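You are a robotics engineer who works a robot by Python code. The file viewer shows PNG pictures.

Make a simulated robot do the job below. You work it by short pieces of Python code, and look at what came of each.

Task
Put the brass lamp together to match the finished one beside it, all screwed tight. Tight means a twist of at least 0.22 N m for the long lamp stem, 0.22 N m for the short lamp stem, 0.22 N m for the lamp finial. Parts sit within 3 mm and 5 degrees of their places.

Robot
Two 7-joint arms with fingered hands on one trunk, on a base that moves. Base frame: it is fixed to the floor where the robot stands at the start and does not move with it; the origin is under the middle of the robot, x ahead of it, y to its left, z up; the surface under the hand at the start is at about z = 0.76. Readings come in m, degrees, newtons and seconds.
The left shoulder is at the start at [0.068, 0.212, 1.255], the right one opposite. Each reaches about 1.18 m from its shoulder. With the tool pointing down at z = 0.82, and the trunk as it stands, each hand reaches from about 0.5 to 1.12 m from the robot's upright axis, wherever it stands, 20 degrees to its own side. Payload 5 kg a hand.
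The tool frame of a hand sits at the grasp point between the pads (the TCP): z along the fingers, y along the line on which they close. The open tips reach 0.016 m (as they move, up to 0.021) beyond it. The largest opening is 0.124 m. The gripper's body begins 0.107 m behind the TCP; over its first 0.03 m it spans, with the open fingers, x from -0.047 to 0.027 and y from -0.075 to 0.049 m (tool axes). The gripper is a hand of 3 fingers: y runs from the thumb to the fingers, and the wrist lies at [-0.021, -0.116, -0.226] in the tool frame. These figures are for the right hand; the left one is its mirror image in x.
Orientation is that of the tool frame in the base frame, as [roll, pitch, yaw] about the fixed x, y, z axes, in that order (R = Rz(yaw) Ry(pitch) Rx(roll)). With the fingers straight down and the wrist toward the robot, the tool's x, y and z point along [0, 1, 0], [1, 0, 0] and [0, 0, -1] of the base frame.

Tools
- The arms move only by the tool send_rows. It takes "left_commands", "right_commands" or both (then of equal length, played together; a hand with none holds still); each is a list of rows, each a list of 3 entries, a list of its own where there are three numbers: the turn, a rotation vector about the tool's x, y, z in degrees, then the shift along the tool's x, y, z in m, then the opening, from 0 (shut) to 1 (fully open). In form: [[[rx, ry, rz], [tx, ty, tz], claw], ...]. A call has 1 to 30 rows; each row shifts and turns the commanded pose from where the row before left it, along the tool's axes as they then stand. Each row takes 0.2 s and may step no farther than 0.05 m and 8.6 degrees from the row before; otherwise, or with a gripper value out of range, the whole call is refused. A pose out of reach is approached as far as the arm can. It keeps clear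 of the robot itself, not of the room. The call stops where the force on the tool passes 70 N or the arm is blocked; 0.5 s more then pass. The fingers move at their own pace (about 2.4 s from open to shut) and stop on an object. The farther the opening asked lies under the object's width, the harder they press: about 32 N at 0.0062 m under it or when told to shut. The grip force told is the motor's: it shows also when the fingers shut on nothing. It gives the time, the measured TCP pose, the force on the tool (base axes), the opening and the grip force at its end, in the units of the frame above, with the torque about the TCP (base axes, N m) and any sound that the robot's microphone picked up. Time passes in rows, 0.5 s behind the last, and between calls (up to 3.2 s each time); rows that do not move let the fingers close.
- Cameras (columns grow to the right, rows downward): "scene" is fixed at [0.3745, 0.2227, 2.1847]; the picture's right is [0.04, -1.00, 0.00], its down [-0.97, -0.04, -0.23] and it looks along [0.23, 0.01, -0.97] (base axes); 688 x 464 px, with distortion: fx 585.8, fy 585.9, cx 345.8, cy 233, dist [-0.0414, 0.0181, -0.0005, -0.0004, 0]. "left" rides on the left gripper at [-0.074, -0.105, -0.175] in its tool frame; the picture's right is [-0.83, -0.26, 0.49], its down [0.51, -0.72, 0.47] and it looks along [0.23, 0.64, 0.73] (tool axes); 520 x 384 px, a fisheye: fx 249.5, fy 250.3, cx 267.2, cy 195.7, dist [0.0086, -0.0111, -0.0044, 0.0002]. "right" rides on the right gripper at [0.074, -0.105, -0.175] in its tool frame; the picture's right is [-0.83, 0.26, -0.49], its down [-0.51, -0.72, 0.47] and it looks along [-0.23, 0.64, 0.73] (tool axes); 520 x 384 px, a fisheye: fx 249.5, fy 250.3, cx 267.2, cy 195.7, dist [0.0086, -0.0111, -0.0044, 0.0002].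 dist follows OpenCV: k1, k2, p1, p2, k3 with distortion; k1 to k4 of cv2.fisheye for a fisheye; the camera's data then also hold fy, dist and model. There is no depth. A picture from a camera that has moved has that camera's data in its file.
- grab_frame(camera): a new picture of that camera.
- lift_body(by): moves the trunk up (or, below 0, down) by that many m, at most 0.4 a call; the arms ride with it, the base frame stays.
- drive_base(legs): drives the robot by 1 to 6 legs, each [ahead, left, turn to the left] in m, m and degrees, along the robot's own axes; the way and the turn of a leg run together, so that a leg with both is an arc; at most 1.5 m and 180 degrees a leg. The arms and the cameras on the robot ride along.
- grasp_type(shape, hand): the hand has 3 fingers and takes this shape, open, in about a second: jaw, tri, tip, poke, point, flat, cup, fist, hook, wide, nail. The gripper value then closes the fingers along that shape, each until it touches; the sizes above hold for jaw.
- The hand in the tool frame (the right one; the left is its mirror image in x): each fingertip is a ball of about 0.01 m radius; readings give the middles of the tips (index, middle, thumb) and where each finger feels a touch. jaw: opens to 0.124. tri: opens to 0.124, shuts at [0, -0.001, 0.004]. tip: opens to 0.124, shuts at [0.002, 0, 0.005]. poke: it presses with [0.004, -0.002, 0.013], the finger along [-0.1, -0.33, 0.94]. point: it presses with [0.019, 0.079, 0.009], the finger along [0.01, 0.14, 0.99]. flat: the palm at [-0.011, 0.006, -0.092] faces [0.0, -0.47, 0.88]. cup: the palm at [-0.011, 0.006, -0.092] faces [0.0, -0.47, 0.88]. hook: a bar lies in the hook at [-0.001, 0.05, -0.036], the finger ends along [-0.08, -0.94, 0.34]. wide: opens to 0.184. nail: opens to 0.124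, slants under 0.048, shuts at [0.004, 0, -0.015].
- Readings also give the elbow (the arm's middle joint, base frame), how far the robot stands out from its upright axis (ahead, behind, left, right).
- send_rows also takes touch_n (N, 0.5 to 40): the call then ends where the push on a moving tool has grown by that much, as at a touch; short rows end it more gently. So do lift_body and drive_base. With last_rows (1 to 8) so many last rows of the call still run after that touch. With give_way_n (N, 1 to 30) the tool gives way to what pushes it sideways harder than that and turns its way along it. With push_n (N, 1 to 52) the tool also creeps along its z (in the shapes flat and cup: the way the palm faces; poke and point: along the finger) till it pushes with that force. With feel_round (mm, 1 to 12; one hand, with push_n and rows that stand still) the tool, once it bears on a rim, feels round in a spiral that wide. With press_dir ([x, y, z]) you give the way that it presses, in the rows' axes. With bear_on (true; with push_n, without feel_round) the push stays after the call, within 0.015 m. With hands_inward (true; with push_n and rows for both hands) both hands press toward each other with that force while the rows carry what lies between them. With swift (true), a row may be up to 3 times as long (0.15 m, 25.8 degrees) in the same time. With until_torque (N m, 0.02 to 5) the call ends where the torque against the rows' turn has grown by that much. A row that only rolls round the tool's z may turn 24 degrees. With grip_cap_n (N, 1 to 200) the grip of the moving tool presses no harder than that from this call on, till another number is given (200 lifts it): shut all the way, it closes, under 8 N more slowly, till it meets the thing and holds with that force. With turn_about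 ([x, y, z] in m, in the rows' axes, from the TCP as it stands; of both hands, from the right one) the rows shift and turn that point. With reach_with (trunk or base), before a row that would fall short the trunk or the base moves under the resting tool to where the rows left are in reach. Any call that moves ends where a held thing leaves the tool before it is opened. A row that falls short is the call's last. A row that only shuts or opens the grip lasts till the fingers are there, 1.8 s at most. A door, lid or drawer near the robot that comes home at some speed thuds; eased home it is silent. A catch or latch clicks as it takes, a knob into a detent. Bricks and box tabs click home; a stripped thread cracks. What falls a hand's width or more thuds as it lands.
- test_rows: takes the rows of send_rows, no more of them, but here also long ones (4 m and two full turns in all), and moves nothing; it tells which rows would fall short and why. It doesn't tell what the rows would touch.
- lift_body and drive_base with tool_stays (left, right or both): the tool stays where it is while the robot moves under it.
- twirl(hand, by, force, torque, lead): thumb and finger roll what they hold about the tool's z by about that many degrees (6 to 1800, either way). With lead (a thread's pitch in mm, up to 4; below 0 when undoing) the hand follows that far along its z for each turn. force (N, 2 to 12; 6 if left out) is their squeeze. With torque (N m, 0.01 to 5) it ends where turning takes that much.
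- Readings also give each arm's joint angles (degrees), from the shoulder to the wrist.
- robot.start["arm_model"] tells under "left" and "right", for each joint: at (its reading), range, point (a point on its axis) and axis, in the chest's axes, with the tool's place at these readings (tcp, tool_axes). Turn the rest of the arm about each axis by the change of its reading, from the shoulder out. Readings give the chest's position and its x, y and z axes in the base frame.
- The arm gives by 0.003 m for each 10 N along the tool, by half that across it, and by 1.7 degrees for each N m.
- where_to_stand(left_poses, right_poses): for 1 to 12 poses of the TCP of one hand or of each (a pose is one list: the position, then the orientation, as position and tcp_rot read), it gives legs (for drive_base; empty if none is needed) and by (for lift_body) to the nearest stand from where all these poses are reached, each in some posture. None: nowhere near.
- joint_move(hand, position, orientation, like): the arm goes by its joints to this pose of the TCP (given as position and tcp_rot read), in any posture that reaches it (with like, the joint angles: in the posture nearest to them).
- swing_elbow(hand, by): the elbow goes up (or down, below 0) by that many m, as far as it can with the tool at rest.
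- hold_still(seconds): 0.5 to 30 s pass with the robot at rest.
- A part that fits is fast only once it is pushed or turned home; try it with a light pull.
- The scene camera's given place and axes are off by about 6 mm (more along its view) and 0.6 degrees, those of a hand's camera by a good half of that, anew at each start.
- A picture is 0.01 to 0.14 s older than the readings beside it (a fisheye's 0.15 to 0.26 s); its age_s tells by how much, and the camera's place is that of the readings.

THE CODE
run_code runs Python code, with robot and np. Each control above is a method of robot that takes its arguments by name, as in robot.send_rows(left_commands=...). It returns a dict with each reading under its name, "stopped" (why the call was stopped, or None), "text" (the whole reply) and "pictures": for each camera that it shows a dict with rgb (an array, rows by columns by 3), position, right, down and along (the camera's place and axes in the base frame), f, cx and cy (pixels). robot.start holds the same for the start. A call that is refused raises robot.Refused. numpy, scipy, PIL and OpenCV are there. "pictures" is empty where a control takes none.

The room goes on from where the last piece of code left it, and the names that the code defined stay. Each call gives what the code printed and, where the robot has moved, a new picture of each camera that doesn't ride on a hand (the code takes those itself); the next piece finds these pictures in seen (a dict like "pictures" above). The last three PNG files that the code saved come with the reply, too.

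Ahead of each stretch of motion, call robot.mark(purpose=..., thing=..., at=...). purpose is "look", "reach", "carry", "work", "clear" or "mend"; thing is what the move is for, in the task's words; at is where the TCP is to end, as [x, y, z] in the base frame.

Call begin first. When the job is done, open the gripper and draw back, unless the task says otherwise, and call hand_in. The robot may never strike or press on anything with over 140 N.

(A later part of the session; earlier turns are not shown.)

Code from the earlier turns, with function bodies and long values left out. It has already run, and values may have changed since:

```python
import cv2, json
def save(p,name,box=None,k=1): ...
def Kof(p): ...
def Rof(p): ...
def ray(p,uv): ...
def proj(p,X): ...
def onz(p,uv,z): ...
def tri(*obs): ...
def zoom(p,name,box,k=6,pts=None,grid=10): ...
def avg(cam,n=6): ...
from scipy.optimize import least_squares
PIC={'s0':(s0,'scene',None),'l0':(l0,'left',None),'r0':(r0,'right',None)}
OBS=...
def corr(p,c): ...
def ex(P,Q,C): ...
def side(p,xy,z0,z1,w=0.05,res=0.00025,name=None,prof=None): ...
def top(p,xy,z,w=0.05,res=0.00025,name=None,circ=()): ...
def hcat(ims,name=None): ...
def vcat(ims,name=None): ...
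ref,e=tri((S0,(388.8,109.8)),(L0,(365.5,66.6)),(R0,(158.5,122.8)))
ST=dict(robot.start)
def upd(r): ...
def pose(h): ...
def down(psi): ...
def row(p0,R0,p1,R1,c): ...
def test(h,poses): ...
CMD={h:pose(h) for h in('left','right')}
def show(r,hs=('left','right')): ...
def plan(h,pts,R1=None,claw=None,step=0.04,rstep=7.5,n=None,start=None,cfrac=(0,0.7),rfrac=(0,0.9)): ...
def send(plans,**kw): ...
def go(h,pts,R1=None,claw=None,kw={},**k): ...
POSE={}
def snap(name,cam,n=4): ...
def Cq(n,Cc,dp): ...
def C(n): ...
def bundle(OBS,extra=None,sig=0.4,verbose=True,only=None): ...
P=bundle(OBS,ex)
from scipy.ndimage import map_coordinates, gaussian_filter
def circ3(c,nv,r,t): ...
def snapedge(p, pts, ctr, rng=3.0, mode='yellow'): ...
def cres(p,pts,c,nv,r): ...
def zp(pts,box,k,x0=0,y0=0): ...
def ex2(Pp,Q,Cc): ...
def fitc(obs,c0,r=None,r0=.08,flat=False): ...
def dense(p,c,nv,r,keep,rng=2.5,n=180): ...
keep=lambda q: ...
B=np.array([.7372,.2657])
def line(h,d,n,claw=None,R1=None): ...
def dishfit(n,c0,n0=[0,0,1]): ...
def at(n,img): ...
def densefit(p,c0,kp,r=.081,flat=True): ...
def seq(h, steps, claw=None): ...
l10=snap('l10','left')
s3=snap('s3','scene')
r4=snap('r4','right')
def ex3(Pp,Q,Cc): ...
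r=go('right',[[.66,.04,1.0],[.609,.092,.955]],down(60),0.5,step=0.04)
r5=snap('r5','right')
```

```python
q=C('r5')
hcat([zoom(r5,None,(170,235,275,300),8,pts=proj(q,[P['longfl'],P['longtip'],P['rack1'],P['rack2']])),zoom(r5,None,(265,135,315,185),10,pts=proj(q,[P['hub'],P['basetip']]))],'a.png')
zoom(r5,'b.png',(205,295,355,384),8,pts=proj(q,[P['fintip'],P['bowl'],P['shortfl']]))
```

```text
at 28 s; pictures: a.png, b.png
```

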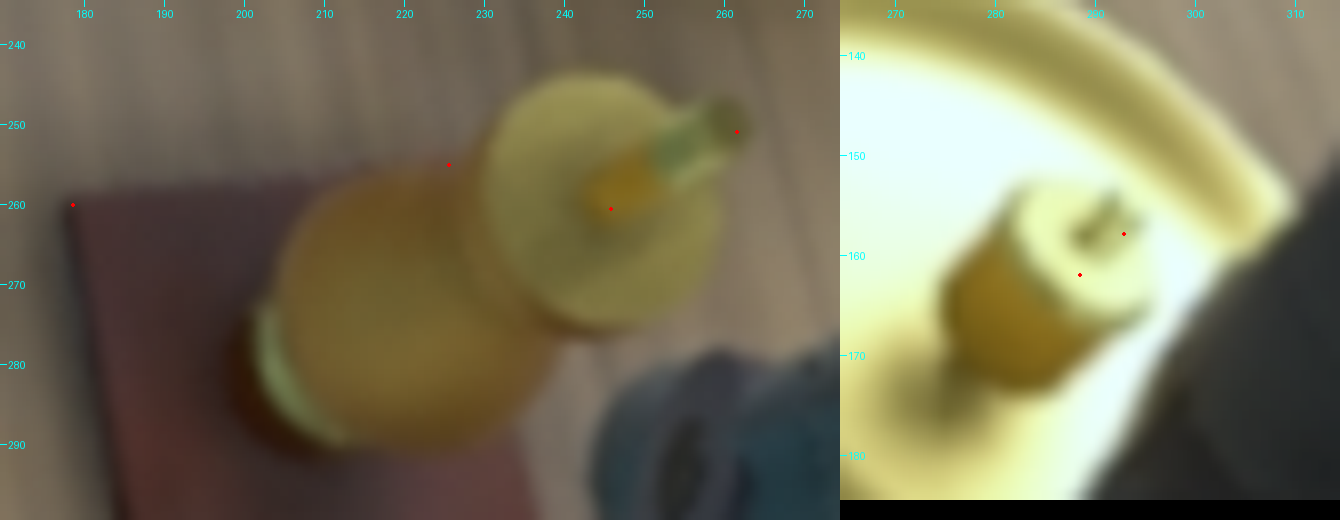

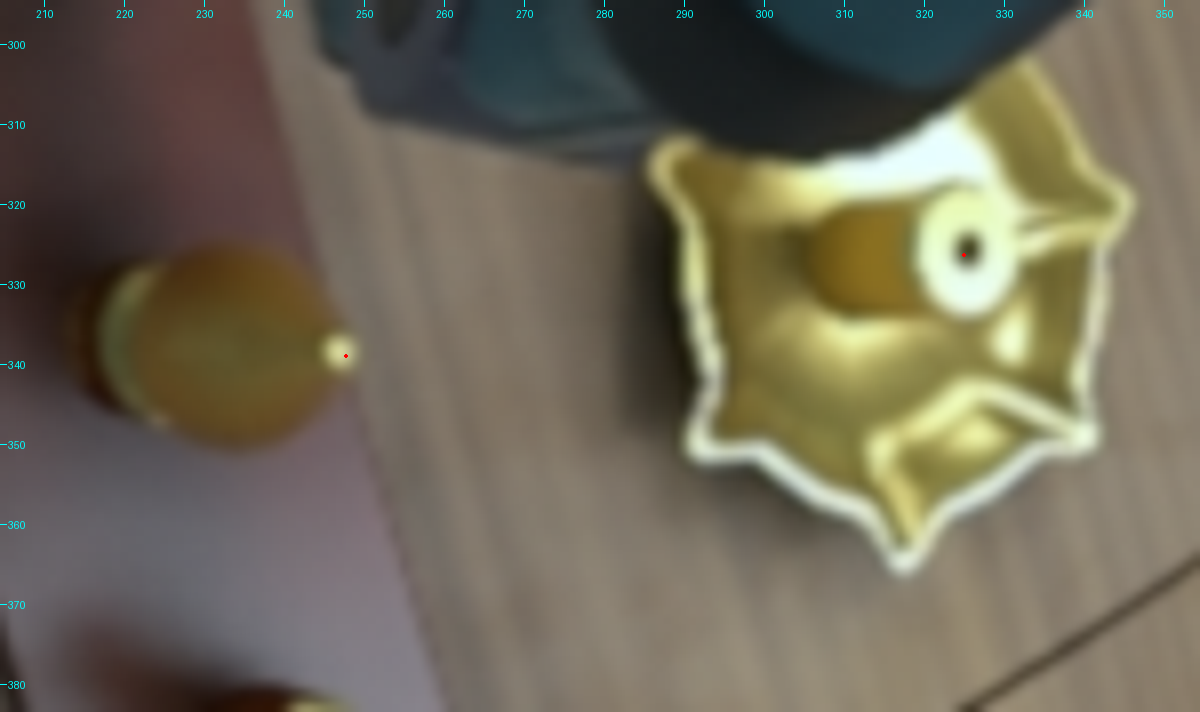

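```python
OBS['longfl']['r5']=(244.9,259.6); OBS['longtip']['r5']=(259.8,250.1); OBS['hub']['r5']=(288.8,159.5); OBS['hub']['r0']=(9.7,180.3)
OBS['fintip']['r5']=(247,338.5); OBS['bowl']['r5']=(325.5,325.75); OBS['rack2']['r5']=(178.5,259.3)
def ex4(Pp,Q,Cc): return ex3(Pp,Q,Cc)+list((Pp['longfl'][:2]-Pp['longtip'][:2])/.0004)+list((Pp['shortfl'][:2]-Pp['shorttip'][:2])/.0006)
bundle(OBS,ex4)
hcat([top(C('r5'),P['longfl'],P['longfl'][2],0.03,0.0001,circ=(.004,.017)),side(C('r5'),P['longfl'],.85,.95,.03,.00015)],'a.png')
```

```text
scene [ 1.5038 -0.4682 -0.2846] [-0.2006 -0.0952  0.7832]
left [-1.1906  0.4131  0.07  ] [0.0714 0.1816 0.7137]
right [-0.9039  1.1793 -1.4691] [ 0.0038  0.002  -0.1645]
{'l0': [0.4, 0.3, -0.5], 'l1': [0.2, 0.2, -0.1], 'l10': [-0.5, -0.4, 0.3], 'l2': [-0.1, 0.0, -0.0], 'l3': [0.3, -0.1, 0.0], 'l5': [-0.5, -0.0, 0.3], 'r0': [-0.1, -0.0, -0.2], 'r5': [0.0, 0.1, 0.1]}
dish [0.9621 0.3951 0.791 ] [0.9 0.9 2.2] {'s0': [0.0, -0.1], 'l0': [-0.1, -0.3], 'r0': [0.0, -0.1], 'l1': [0.1, 0.2], 'l2': [-0.1, 0.0]}
ring [0.8121 0.43   0.7811] [1.  0.9 2.2] {'s0': [0.1, -0.2], 'l0': [-0.2, 0.2], 'r0': [-0.0, 0.0], 'l10': [0.0, -0.0]}
basetop [0.7365 0.2683 0.8399] [0.8 0.9 2.1] {'s0': [0.0, 0.3], 'l0': [0.3, -0.0], 'r0': [-0.3, 0.2], 'l5': [-0.2, -0.5]}
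basetip [0.7367 0.2681 0.8794] [0.8 0.9 1.9] {'l5': [-0.1, 0.4], 'l10': [0.0, 0.0]}
bowl [ 0.788  -0.01    0.7994] [0.9 0.9 2.1] {'s0': [0.1, -0.0], 'l0': [0.1, -0.2], 'r0': [-0.1, 0.2], 'l5': [-0.2, -0.1], 'l10': [-0.1, -0.0], 'r5': [-0.2, -0.0]}
longfl [0.6069 0.0943 0.9019] [0.7 0.8 2. ] {'s0': [-0.3, -0.1], 'l0': [0.2, -0.0], 'r0': [0.1, -0.1], 'r5': [-0.0, -0.0]}
longtip [0.607  0.0944 0.9352] [0.8 0.8 2. ] {'s0': [0.0, 0.0], 'l0': [0.3, 0.3], 'r5': [0.2, 0.0]}
fintip [0.6141 0.0095 0.8583] [0.8 0.8 2.1] {'s0': [0.2, 0.1], 'l0': [0.2, -0.0], 'r0': [-0.0, -0.2], 'r5': [0.0, -0.1]}
shortfl [ 0.6211 -0.0743  0.8566] [1.1 1.3 2.8] {'s0': [-0.2, 0.1], 'l0': [-0.2, -0.1]}
shorttip [ 0.6212 -0.0741  0.9073] [1.1 1.3 2.6] {'s0': [0.2, -0.1], 'l0': [0.2, 0.1]}
rack1 [0.643  0.1374 0.7688] [0.9 0.9 2.1] {'s0': [0.2, 0.2], 'l0': [-0.3, -0.6], 'r0': [-0.3, -0.0], 'l10': [0.2, -0.1]}
rack2 [0.5656 0.1303 0.769 ] [0.9 1.  2.1] {'s0': [0.2, -0.2], 'l0': [0.2, 0.7], 'l10': [-0.5, -0.0], 'r5': [-0.1, -0.1]}
rack3 [ 0.6638 -0.1115  0.769 ] [1.  1.1 2.1] {'s0': [0.1, 0.2], 'r0': [0.0, 0.1], 'l10': [-0.3, 0.5]}
tcorner [1.0909 0.6579 0.7559] [2.1 2.1 2.9] {'s0': [-0.1, -0.1], 'r0': [0.0, 0.4]}
seam [ 1.1479 -0.1012  0.7558] [2.3 1.6 2.8] {'s0': [-0.3, 0.3], 'l0': [0.1, 0.1], 'r0': [0.6, -0.8], 'l5': [0.2, 0.1]}
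held [0.9636 0.3954 0.7911] [0.7 0.8 2.2] {'l3': [0.2, -0.1]}
hub [0.7361 0.2686 0.8676] [0.8 0.9 1.9] {'l10': [-0.2, -0.2], 's0': [-0.2, -0.3], 'r5': [-0.1, 0.4], 'r0': [0.1, 0.1]}
at 28 s; pictures: a.png
```

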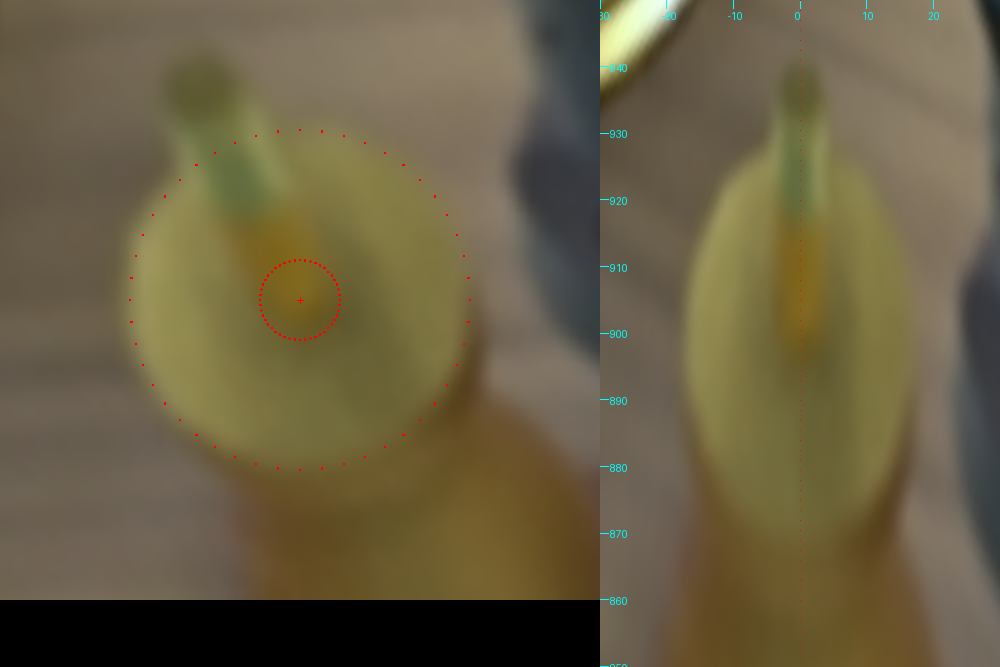

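```python
CMD['right']=(np.array([.6078,.0928,.955]),pose('right')[1])
Rg=down(60); g=np.r_[P['longfl'][:2],.9020]+Rg.apply([0,.001,0])
r=go('right',[np.r_[g[:2],.93],g],Rg,0.42,step=0.02)
r6=snap('r6','right')
r=send({'right':([[[0,0,0],[0,0,0],0.0]],CMD['right'],0.0)})
r7=snap('r7','right'); l11=snap('l11','left')
hcat([zoom(r6,None,(200,180,320,300),5),zoom(r7,None,(200,180,320,300),5)],'a.png')
```

```text
t 29.1 stopped: None
  right {'position': [0.6067, 0.0933, 0.9007], 'tcp_rot': [-179.9, -0.4, 149.9], 'contact_force': [0.4, -0.2, 1.0], 'wrist_torque': [-0.02, 0.0, 0.0], 'finger_gap': 0.0506, 'gripper_force': 0.1, 'shape': 'tip', 'fingertips': [[0.0011, 0.0355, 0.0048], [-0.0129, -0.0041, -0.0567], [0.0003, -0.037, 0.0038]], 'joint angles': [59.0, 14.9, -39.3, 115.6, 42.7, -90.5, -2.2], 'elbow': [0.3491, -0.3145, 0.884]}
  + right_touch : [None, [-0.0042, 0.0022, -0.0345], None]
  + right joints allow a turn about the tool's z of : [70.0, -190.0]
  err mm right [-0.7452 -1.8898 -1.3   ] [ 0.1137  0.3963 -0.0997]
r6 cam in tool [ 0.0743 -0.106  -0.174 ] [-0.2296  0.6429  0.7307]
t 30.9 stopped: None
  right {'position': [0.607, 0.0945, 0.9003], 'tcp_rot': [179.7, -0.5, 150.3], 'contact_force': [1.2, 0.1, -0.9], 'wrist_torque': [0.0, 0.03, 0.0], 'finger_gap': 0.0263, 'gripper_force': 14.2, 'shape': 'tip', 'fingertips': [[0.0019, 0.0224, 0.0052], [-0.0132, -0.0047, -0.0635], [-0.0003, -0.0241, 0.003]], 'joint angles': [59.1, 14.9, -39.3, 115.5, 42.9, -90.4, -2.6], 'elbow': [0.3491, -0.3145, 0.884]}
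  + left_mean force : [-0.11, 0.04, -0.2]
  + right_mean force : [0.37, 0.48, 0.18]
  + right_touch : [[0.0019, 0.0158, 0.0052], None, [0.0006, -0.0171, 0.0031]]
  + right joints allow a turn about the tool's z of : [70.0, -190.0]
  err mm right [-0.4452 -0.6898 -1.7   ] [0.5091 0.2843 0.2987]
r7 cam in tool [ 0.0734 -0.1051 -0.1762] [-0.2318  0.6394  0.7332]
l11 cam in tool [-0.075  -0.1059 -0.1773] [0.2313 0.6396 0.733 ]
at 31 s; pictures: scene, a.png
```

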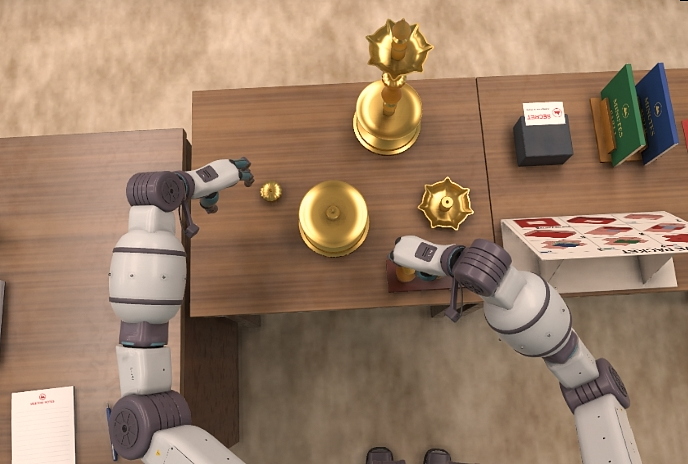

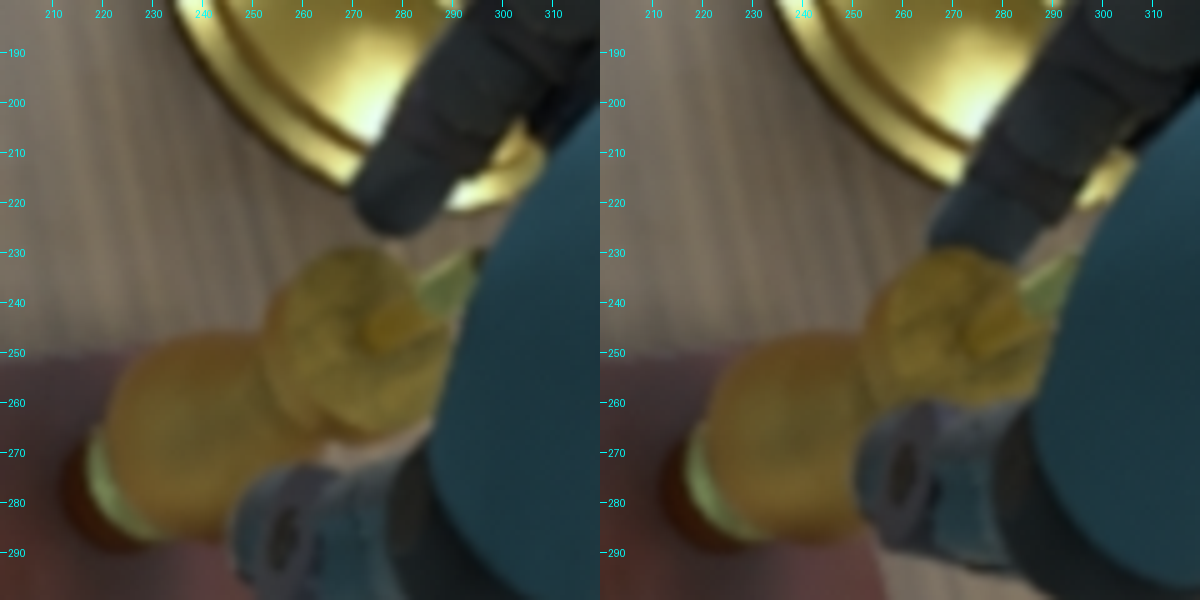

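```python
OBS['longfl']['r6']=(273.5,247.6)
robot.mark(purpose='carry',thing='long lamp stem',at=[.737,.269,1.012])
r=go('right',[CMD['right'][0]+[0,0,.03]],step=0.008)
r8=snap('r8','right'); l12=snap('l12','left')
hcat([zoom(r8,None,(200,180,320,300),5),zoom(l12,None,(415,0,495,80),8)],'a.png')
```

```text
t 32.4 stopped: None
  right {'position': [0.6068, 0.094, 0.9328], 'tcp_rot': [179.9, -0.5, 150.4], 'contact_force': [0.3, 0.2, -4.5], 'wrist_torque': [0.02, -0.04, -0.05], 'finger_gap': 0.0244, 'gripper_force': 31.8, 'shape': 'tip', 'fingertips': [[0.0019, 0.021, 0.0048], [-0.0138, -0.0042, -0.0712], [-0.0003, -0.0241, 0.003]], 'joint angles': [61.5, 14.2, -38.5, 116.6, 44.5, -93.4, -0.9], 'elbow': [0.3651, -0.3055, 0.8885]}
  + right_touch : [[0.0015, 0.015, 0.0051], None, [0.0001, -0.0176, 0.0037]]
  + right joints allow a turn about the tool's z of : [60.0, -200.0]
  err mm right [-0.6452 -1.1898  0.8   ] [0.3353 0.3842 0.3996]
r8 cam in tool [ 0.0751 -0.1053 -0.1755] [-0.2322  0.6419  0.7308]
l12 cam in tool [-0.0738 -0.1062 -0.1772] [0.2307 0.641  0.7321]
at 32 s; pictures: scene, a.png
```

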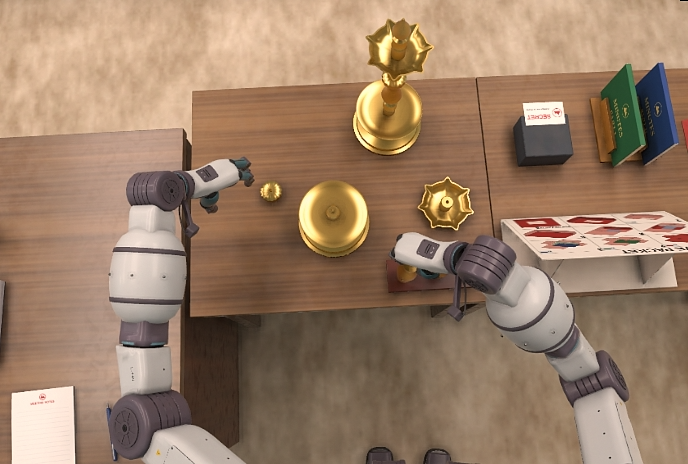

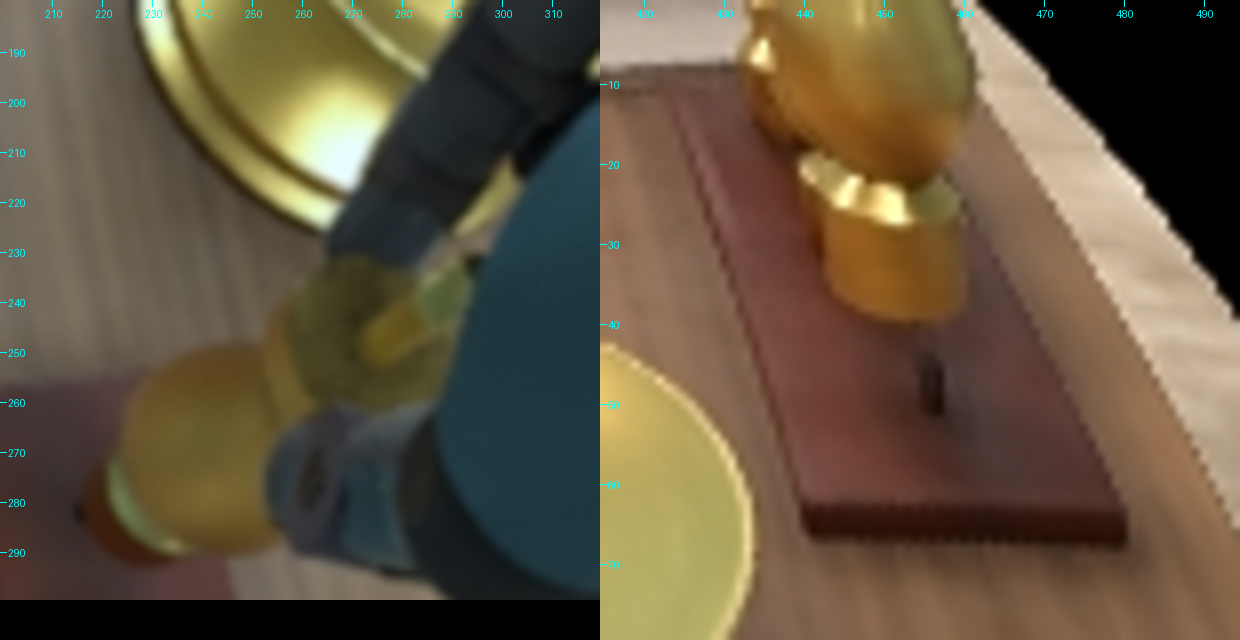

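```python
B=np.array([.7364,.2683])
p0=CMD['right'][0]; gof=g[:2]-P['longfl'][:2]
r=go('right',[p0+[.004,.005,.04],np.r_[(p0[:2]+B)/2,1.03],np.r_[B+gof,1.029]],step=0.035)
r9=snap('r9','right'); l13=snap('l13','left')
hcat([zoom(r9,None,(190,200,310,320),6),zoom(l13,None,(330,0,400,90),8)],'a.png')
hcat([side(C('l13'),B,.83,.94,.03,.00012),side(C('r9'),B,.79,1.07,.03,.0003)],'b.png')
```

```text
t 34.8 stopped: None
  right {'position': [0.7372, 0.2677, 1.0289], 'tcp_rot': [-179.9, -0.6, 150.5], 'contact_force': [0.6, -0.1, -5.1], 'wrist_torque': [-0.01, -0.02, -0.01], 'finger_gap': 0.0244, 'gripper_force': 31.7, 'shape': 'tip', 'fingertips': [[0.0019, 0.021, 0.0048], [-0.0138, -0.0042, -0.0712], [0.0011, -0.0238, 0.0035]], 'joint angles': [88.3, 0.3, -51.8, 84.3, 51.7, -83.0, 3.7], 'elbow': [0.5025, -0.1846, 1.0516]}
  + right_touch : [[0.0016, 0.0139, 0.0048], None, [0.0004, -0.0184, 0.0024]]
  + right joints allow a turn about the tool's z of : [80.0, -110.0]
  err mm right [ 0.3   -1.466 -0.1  ] [0.2109 0.5705 0.5005]
r9 cam in tool [ 0.0752 -0.1051 -0.1765] [-0.2323  0.6399  0.7325]
l13 cam in tool [-0.0737 -0.1062 -0.1772] [0.2306 0.6409 0.7322]
at 35 s; pictures: scene, a.png, b.png
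```

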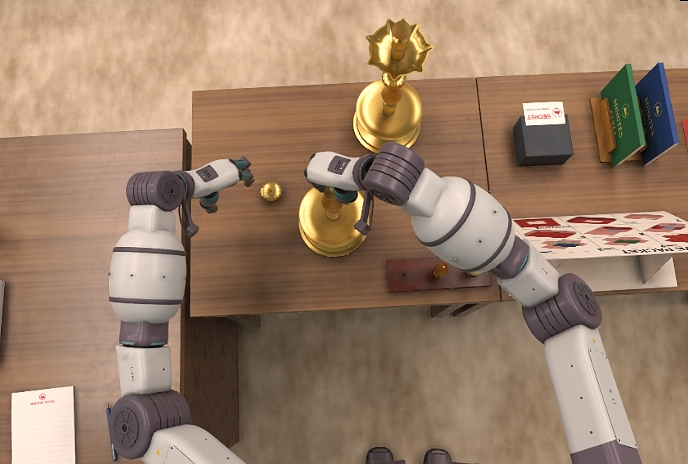

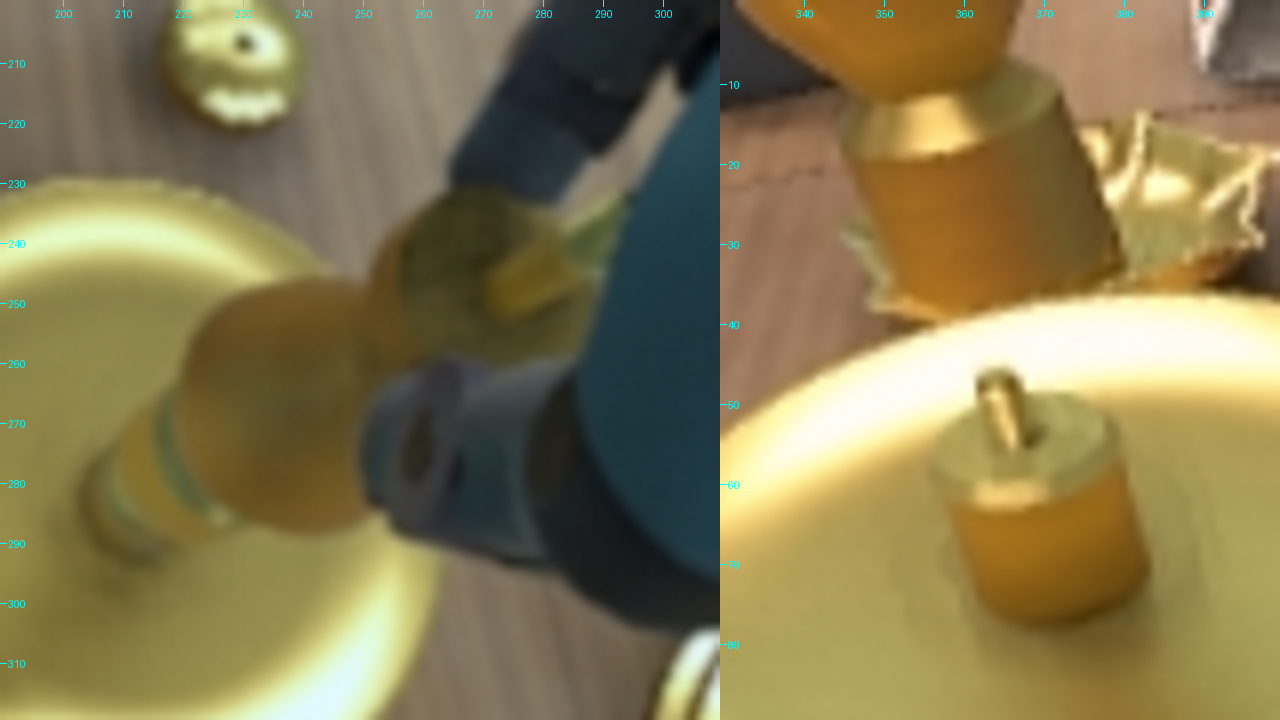

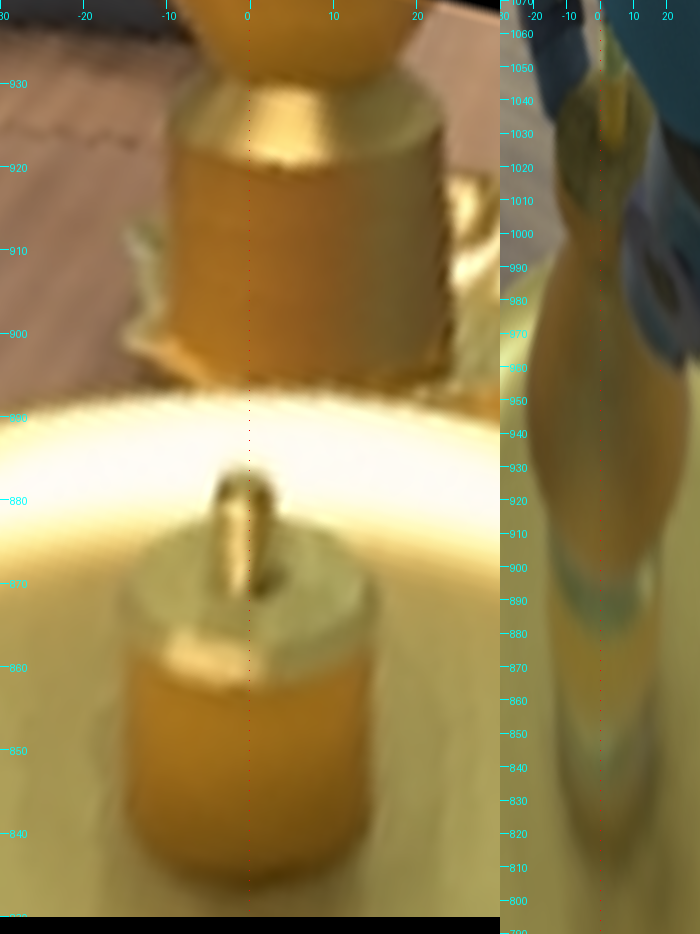

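```python
r10=snap('r10','right'); l14=snap('l14','left'); s4=snap('s4','scene')
# outline model of a turned part: list of (depth below its top, radius)
LONG=[(0,.017),(.009,.017),(.018,.0105),(.072,.0228),(.100,.012),(.108,.017),(.133,.017)]
def rings(p,topc,nv,prof,n=40):
    t=np.linspace(0,2*np.pi,n,endpoint=False); nv=np.array(nv,float)/np.linalg.norm(nv)
    return np.concatenate([proj(p,circ3(np.array(topc)-nv*d,nv,r_,t)) for d,r_ in prof])
def enh(p,g=1.6):
    a=p['rgb'].astype(float); a=a+1.0*(a-gaussian_filter(a,(1.5,1.5,0))); q=dict(p); q['rgb']=np.clip(a*g,0,255).astype(np.uint8); return q
PR=[LONG[i] for i in(0,3,5,6)]
vcat([hcat([zoom(enh(r6),None,(200,215,300,300),7,pts=rings(C('r6'),P['longfl'],[0,0,1],PR)),zoom(enh(r10,1.3),None,(195,215,295,300),7)]),
hcat([zoom(l10,None,(430,0,480,65),9,pts=rings(C('l10'),P['longfl'],[0,0,1],PR)),zoom(l14,None,(330,0,400,65),9)])],'a.png')
print(np.abs(l14['rgb'].astype(float)-l13['rgb'])[0:40,340:385].mean())
```

```text
r10 cam in tool [ 0.0752 -0.1051 -0.1765] [-0.2323  0.6399  0.7325]
l14 cam in tool [-0.0737 -0.1062 -0.1772] [0.2306 0.6409 0.7322]
3.7674074074074073
at 35 s; pictures: a.png
```

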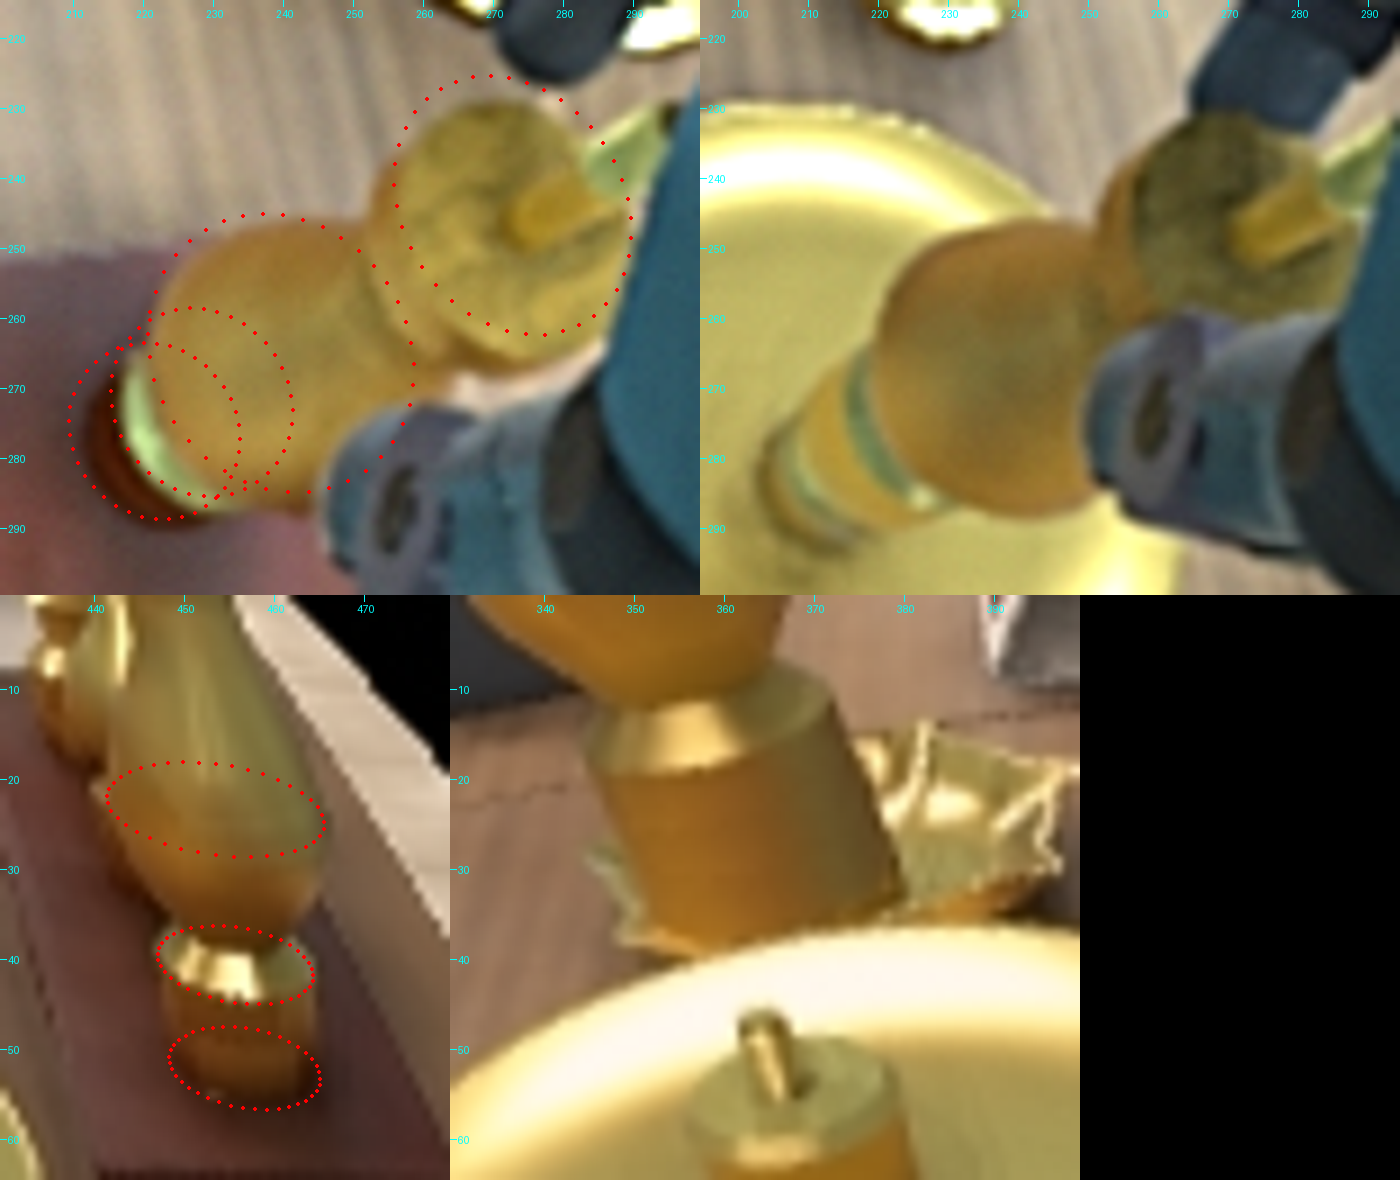

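```python
def sil(p,pts,topc,nv,prof):
    nv=np.array(nv,float)/np.linalg.norm(nv); pr=np.array(prof); out=[]
    dd=np.linspace(pr[0,0],pr[-1,0],200); dd=np.sort(np.r_[dd,pr[:,0]]); rr_=np.interp(dd,pr[:,0],pr[:,1])
    for q in pts:
        o,d=ray(p,q); a=(np.array(topc)-o)@nv; tt=(a-dd)/(d@nv); X=o+tt[:,None]*d-topc; rad=np.linalg.norm(X-np.outer(X@nv,nv),axis=1)
        out.append(np.min(rad-rr_))
    return np.array(out)
# dish rim seen in the steady pictures
def yedge(p,c,r,kp,rng=3,n=120,sign=1):
    t=np.linspace(0,2*np.pi,n,endpoint=False); uv=proj(p,circ3(c,[0,0,1],r,t)); rgb=p['rgb'].astype(float); out=[]; cc=uv.mean(0)
    for i,q in enumerate(uv):
        if not kp(q) or not(4<q[0]<rgb.shape[1]-4 and 4<q[1]<rgb.shape[0]-4): continue
        tg=uv[(i+1)%n]-uv[i-1]; d=np.array([tg[1],-tg[0]])/np.linalg.norm(tg)
        if d@(q-cc)<0:d=-d
        s_=np.arange(-rng,rng+.01,.1); X=q+s_[:,None]*d
        v=np.stack([map_coordinates(rgb[...,k],[X[:,1],X[:,0]],order=1,mode='nearest') for k in range(3)],1)
        g_=-np.gradient(gaussian_filter(v[:,1],4)); j=np.argmax(g_)
        if g_[j]>1.0 and 2<j<len(s_)-3: out.append(X[j])
    return np.array(out)
ZR=.850
eS=yedge(at('s0',s3),np.r_[B,ZR],.081,lambda q:q[1]<215); eL=yedge(C('l10'),np.r_[B,ZR],.081,lambda q:q[1]<85 and not(345<q[0]<400)); eR=yedge(C('r5'),np.r_[B,ZR],.081,lambda q:q[1]<150 and not 265<q[0]<283); eR0=yedge(at('r0',r4),np.r_[B,ZR],.081,lambda q:q[1]<195)
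cD,_,rD=fitc([(at('s0',s3),eS),(C('l10'),eL),(C('r5'),eR),(at('r0',r4),eR0)],np.r_[B,ZR],flat=True)
t=np.linspace(0,2*np.pi,120)
hcat([zoom(r10,None,(140,210,300,350),4,pts=np.r_[proj(C('r10'),circ3(cD,[0,0,1],rD,t)),rings(C('r10'),np.r_[cD[:2],.868],[0,0,1],[(.002,.015),(.028,.015)])]),zoom(l14,None,(300,20,450,170),4,pts=np.r_[proj(C('l14'),circ3(cD,[0,0,1],rD,t)),rings(C('l14'),np.r_[cD[:2],.868],[0,0,1],[(.002,.015),(.028,.015)])])],'a.png')
save(r10,'b.png',k=2)
```

```text
c [0.7361 0.2697 0.851 ] tilt deg [0. 0.] r 0.0824402575393168 rms [0.94, 0.29, 0.6, 0.41]
at 35 s; pictures: a.png, b.png
```

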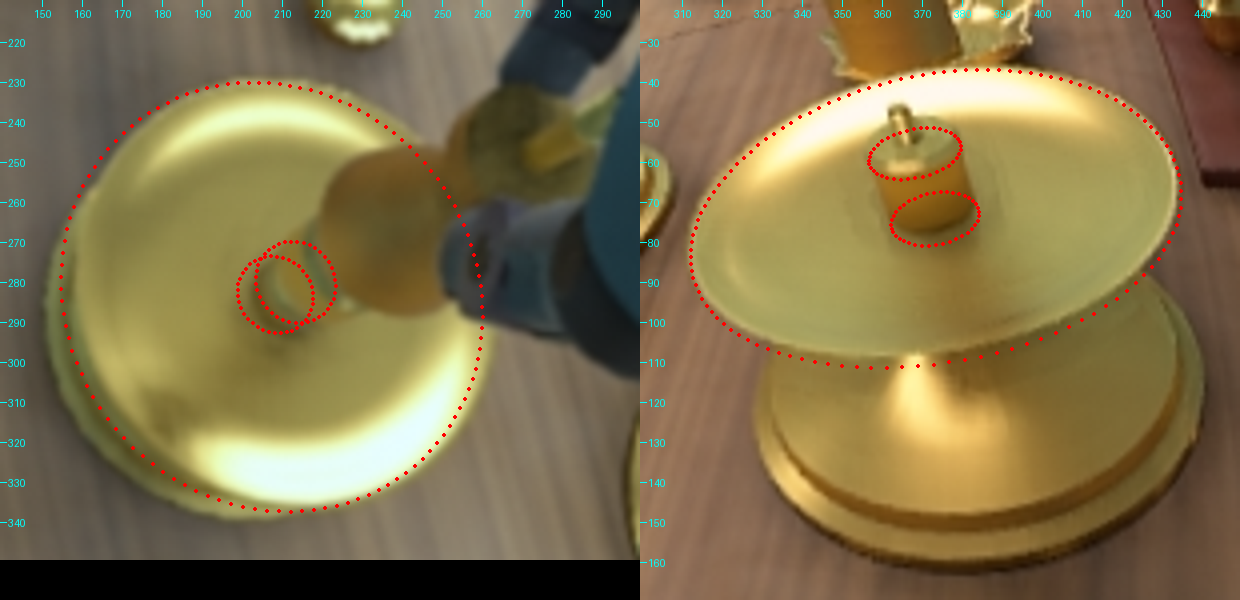

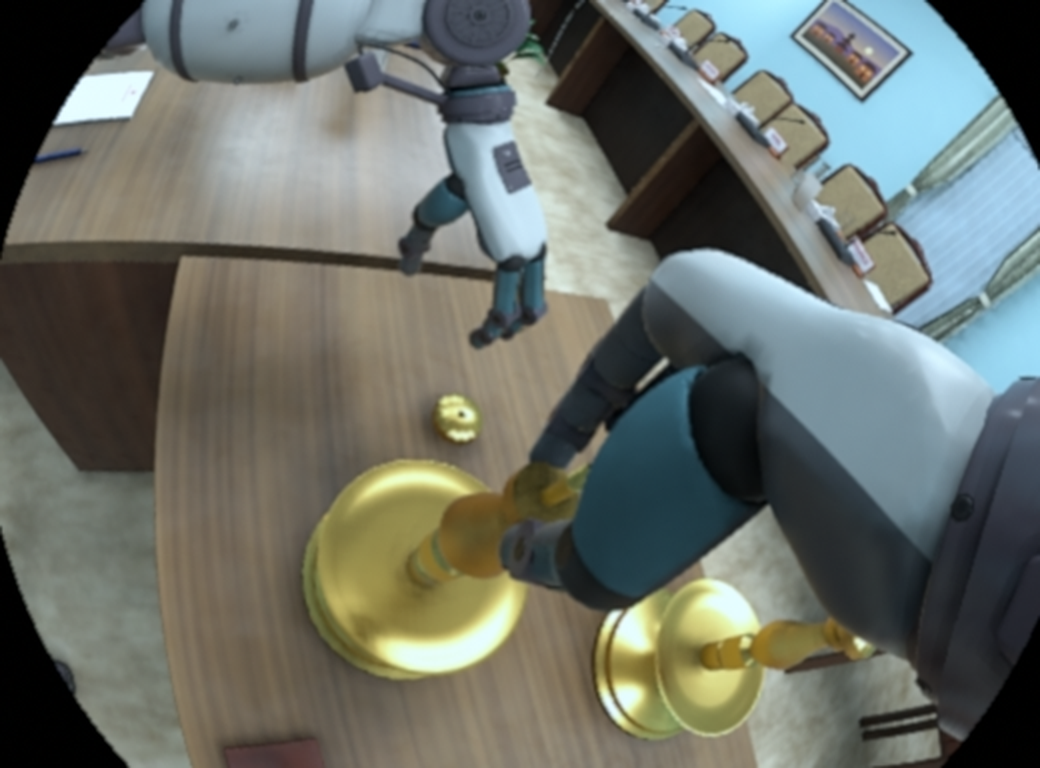

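```python
bR=np.array([195,215]); bL=np.array([330,0])
zr=lambda pts:zp(pts,bR,7,700,0); zl=lambda pts:zp(pts,bL,9,450,595)
R_belly=zr([(875,370),(885,305),(915,260),(965,230),(1030,218),(1075,224),(900,440),(945,490),(1000,513),(1050,515)])
R_top=zr([(1135,205),(1145,160),(1175,125),(1215,113),(1150,270),(1180,305)])
R_sh=zr([(845,400),(850,365),(858,440),(885,485),(920,507)]); R_bot=zr([(805,425),(815,390),(820,470),(850,510),(885,525)])
R_hubb=zr([(755,470),(765,440),(770,510),(800,540),(835,550)])
L_sil=zl([(592,770),(620,850),(645,920),(838,715),(870,800),(903,880)]); L_sh=zl([(600,765),(660,774),(720,768),(780,748),(820,722)])
R_rim=snapedge(r10,np.array([(345,490),(380,467),(415,460),(450,466),(480,482),(524,605),(505,640),(470,665),(425,673),(385,665)])/2-.5,np.array([210,283.]),rng=2.5)
L_rim=yedge(C('l14'),cD,rD,lambda q:q[1]<85 and not(345<q[0]<400))
L_hub=np.array([(357.6,61),(359.2,66),(360.8,71),(380.3,58),(381.6,63),(382.9,68)])
def fitstem(iR,iL,verbose=True):
    def un(x): return corr(C(iR),x[:6]),corr(C(iL),x[6:12]),x[12:15],np.array([x[15],x[16],1.]),x[17],x[18],x[19]
    def f(x):
        cr,cl,T,nv,zf,zr_,rr_=un(x); nv=nv/np.linalg.norm(nv); up=[0,0,1]
        tt=POSE[iR][1].inv().apply(T-POSE[iR][0])
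        return np.concatenate([x[:12]/np.array(([.0012]*3+[.003]*3)*2),
          sil(cr,R_belly,T,nv,LONG[2:5])/.0006,cres(cr,R_top,T,nv,.017)/.6,cres(cr,R_sh,T-nv*.108,nv,.017)/.7,cres(cr,R_bot,T-nv*.133,nv,.017)/.8,
          cres(cr,R_hubb,np.r_[B,zf],up,.015)/.7,cres(cr,R_rim,np.r_[B,zr_],up,rr_)/.7,cres(cl,L_rim[::3],np.r_[B,zr_],up,rr_)/1.,
          (proj(cl,np.r_[B,.8805])-[364.2,46.6])/[.3,.6],(proj(cl,np.r_[B,.868])-[367.4,54.9])/.4,
          sil(cl,L_sil,T,nv,[(.10,.017),(.14,.017)])/.0003,cres(cl,L_sh,T-nv*.108,nv,.017)/.6,
          (tt-[.001,-.002,-.001])/[.001,.001,.002],[(zf-.841)/.002,(zr_-.851)/.002,(rr_-.0815)/.001]])
    so=least_squares(f,np.r_[np.zeros(12),POSE[iR][0],0,0,.841,.851,.0815],x_scale=.002,loss='soft_l1',f_scale=1.5)
    cr,cl,T,nv,zf,zr_,rr_=un(so.x); nv=nv/np.linalg.norm(nv); sd=np.sqrt(np.diag(np.linalg.inv(so.jac.T@so.jac)))
    print('top',T,'tilt',np.degrees(nv[:2]),'foot',T-nv*.133,'foot-B mm',((T-nv*.133)[:2]-B)*1000,zf,zr_,rr_,'cost',so.cost,sd[12:17],so.x[:12])
    return cr,cl,T,nv
cr,cl,T,nv=fitstem('r10','l14')
hcat([zoom(enh(r10,1.3),None,(195,215,295,300),7,pts=np.r_[rings(cr,T,nv,PR),rings(cr,np.r_[B,.868],[0,0,1],[(.027,.015)])]),zoom(l14,None,(330,0,400,85),8,pts=np.r_[rings(cl,T,nv,PR[1:]),rings(cl,np.r_[B,.868],[0,0,1],[(.002,.015),(.027,.015)])])],'a.png')
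```

```text
top [0.7327 0.2627 1.0322] tilt [ 0.9096 -0.8821] foot [0.7306 0.2648 0.8992] foot-B mm [-5.8202 -3.5472] 0.8402202638677739 0.8514580921499151 0.08178181576043442 cost 38.8739102811733 [0.0008 0.0008 0.0006 0.006  0.0068] [-0.0024  0.001  -0.0005 -0.0053 -0.0063  0.0001  0.0002  0.0006  0.0006 -0.0014  0.0013 -0.0003]
at 35 s; pictures: a.png
```

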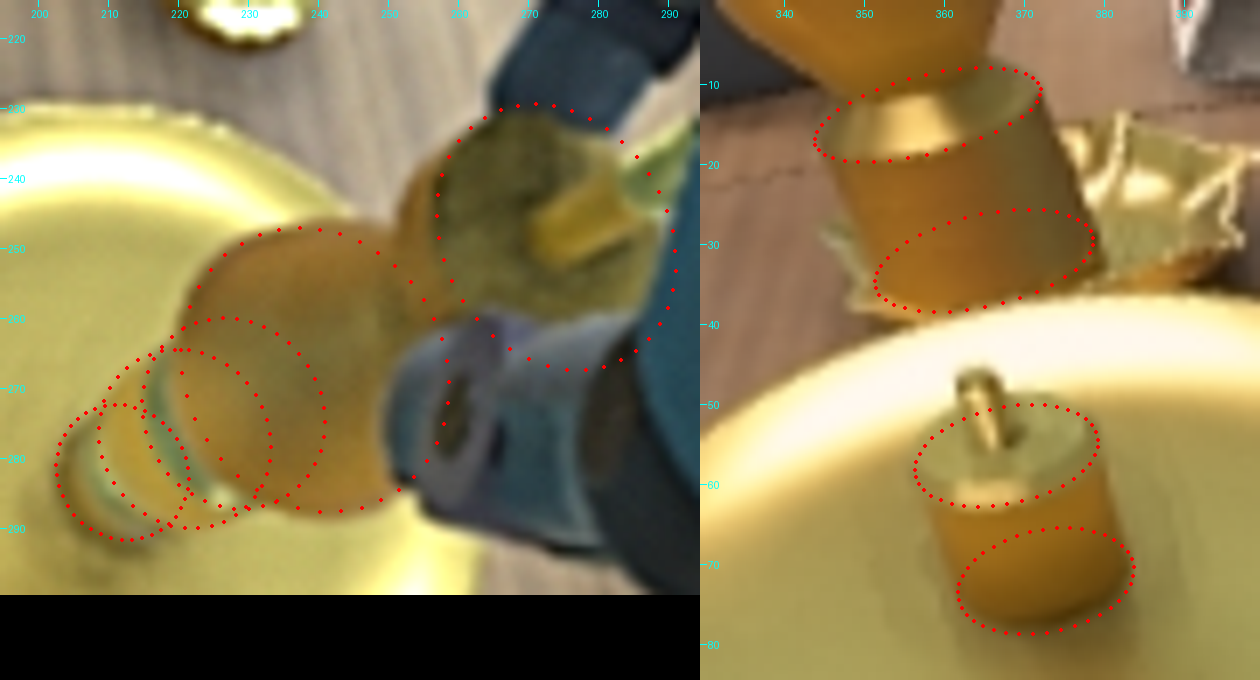

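```python
for n in('l10','l11','l12','l13','l14'):
    p=PIC[n][0]; a=cv2.phaseCorrelate(l10['rgb'][15:110,110:230].mean(2),p['rgb'][15:110,110:230].mean(2))[0]; b=cv2.phaseCorrelate(l10['rgb'][170:235,275:335].mean(2),p['rgb'][170:235,275:335].mean(2))[0]
    q=corr(p,'left'); o,d=ray(corr(l10,'left'),(170,60)); 
    print(n,POSE[n][0],POSE[n][1].as_euler('xyz',degrees=True),p['position'],p['along'],p['age_s'],'far',np.round(a,2),np.round(proj(q,o+3*d)-[170,60],2),'ring',np.round(b,2),np.round(proj(q,P['ring'])-proj(corr(l10,'left'),P['ring']),2))
for n in('r5','r6','r7','r8','r9','r10'):
    p=PIC[n][0]; print(n,POSE[n][0],POSE[n][1].as_euler('xyz',degrees=True),p['position'],p['along'])
print(ST['chest position'],ST['robot x, y, heading'])
hcat([zoom(r10,None,(205,185,255,235),8,pts=proj(C('r10'),P['ring'])),zoom(r10,None,(95,350,185,384),8,pts=proj(C('r10'),[P['rack1'],P['rack2']])),zoom(r10,None,(285,135,325,165),8,pts=proj(C('r10'),P['tcorner']))],'a.png')
```

```text
l10 [0.7769 0.5171 0.8583] [179.5   0.   44.7] [0.6485 0.5415 1.034 ] [ 0.6196 -0.2988 -0.7258] 0.235 far [0. 0.] [-0.  0.] ring [0. 0.] [0. 0.]
l11 [0.7772 0.5168 0.8584] [179.6   0.   44.8] [0.6485 0.54   1.035 ] [ 0.6184 -0.2945 -0.7285] 0.23 far [-0.28  0.18] [-0.34 -1.02] ring [-1.08 -1.21] [-0.23  0.07]
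l12 [0.778  0.5156 0.8583] [179.6   0.   44.8] [0.6499 0.5398 1.0348] [ 0.619  -0.2959 -0.7276] 0.22 far [-0.26  0.13] [-0.2  -0.64] ring [-0.6  -1.26] [0.67 0.7 ]
l13 [0.778  0.5157 0.8581] [179.6   0.   44.8] [0.65   0.54   1.0346] [ 0.6188 -0.2959 -0.7277] 0.23 far [-0.45  0.01] [-0.26 -0.67] ring [-0.62 -1.72] [0.68 0.48]
l14 [0.778  0.5157 0.8581] [179.6   0.   44.8] [0.65   0.54   1.0346] [ 0.6188 -0.2959 -0.7277] 0.23 far [-0.46  0.01] [-0.26 -0.67] ring [-0.61 -1.76] [0.68 0.48]
r5 [0.6073 0.0926 0.9549] [-179.9    0.4  149.8] [0.4897 0.0396 1.1299] [ 0.5247  0.4353 -0.7315]
r6 [0.6067 0.0933 0.9007] [-179.9   -0.4  149.9] [0.4905 0.0385 1.0754] [ 0.516   0.4425 -0.7334]
r7 [0.607  0.0945 0.9003] [179.7  -0.5 150.3] [0.492  0.038  1.0766] [ 0.5145  0.4471 -0.7318]
r8 [0.6068 0.094  0.9328] [179.9  -0.5 150.4] [0.4907 0.0385 1.1088] [ 0.514   0.4477 -0.7317]
r9 [0.7372 0.2677 1.0289] [-179.9   -0.6  150.5] [0.6217 0.2126 1.2064] [ 0.51    0.4452 -0.736 ]
r10 [0.7372 0.2677 1.0289] [-179.9   -0.6  150.5] [0.6217 0.2126 1.2064] [ 0.51    0.4452 -0.736 ]
[0.0509, 0.0001, 1.2644] [-0.0011, -0.0015, -0.0]
at 35 s; pictures: a.png
```

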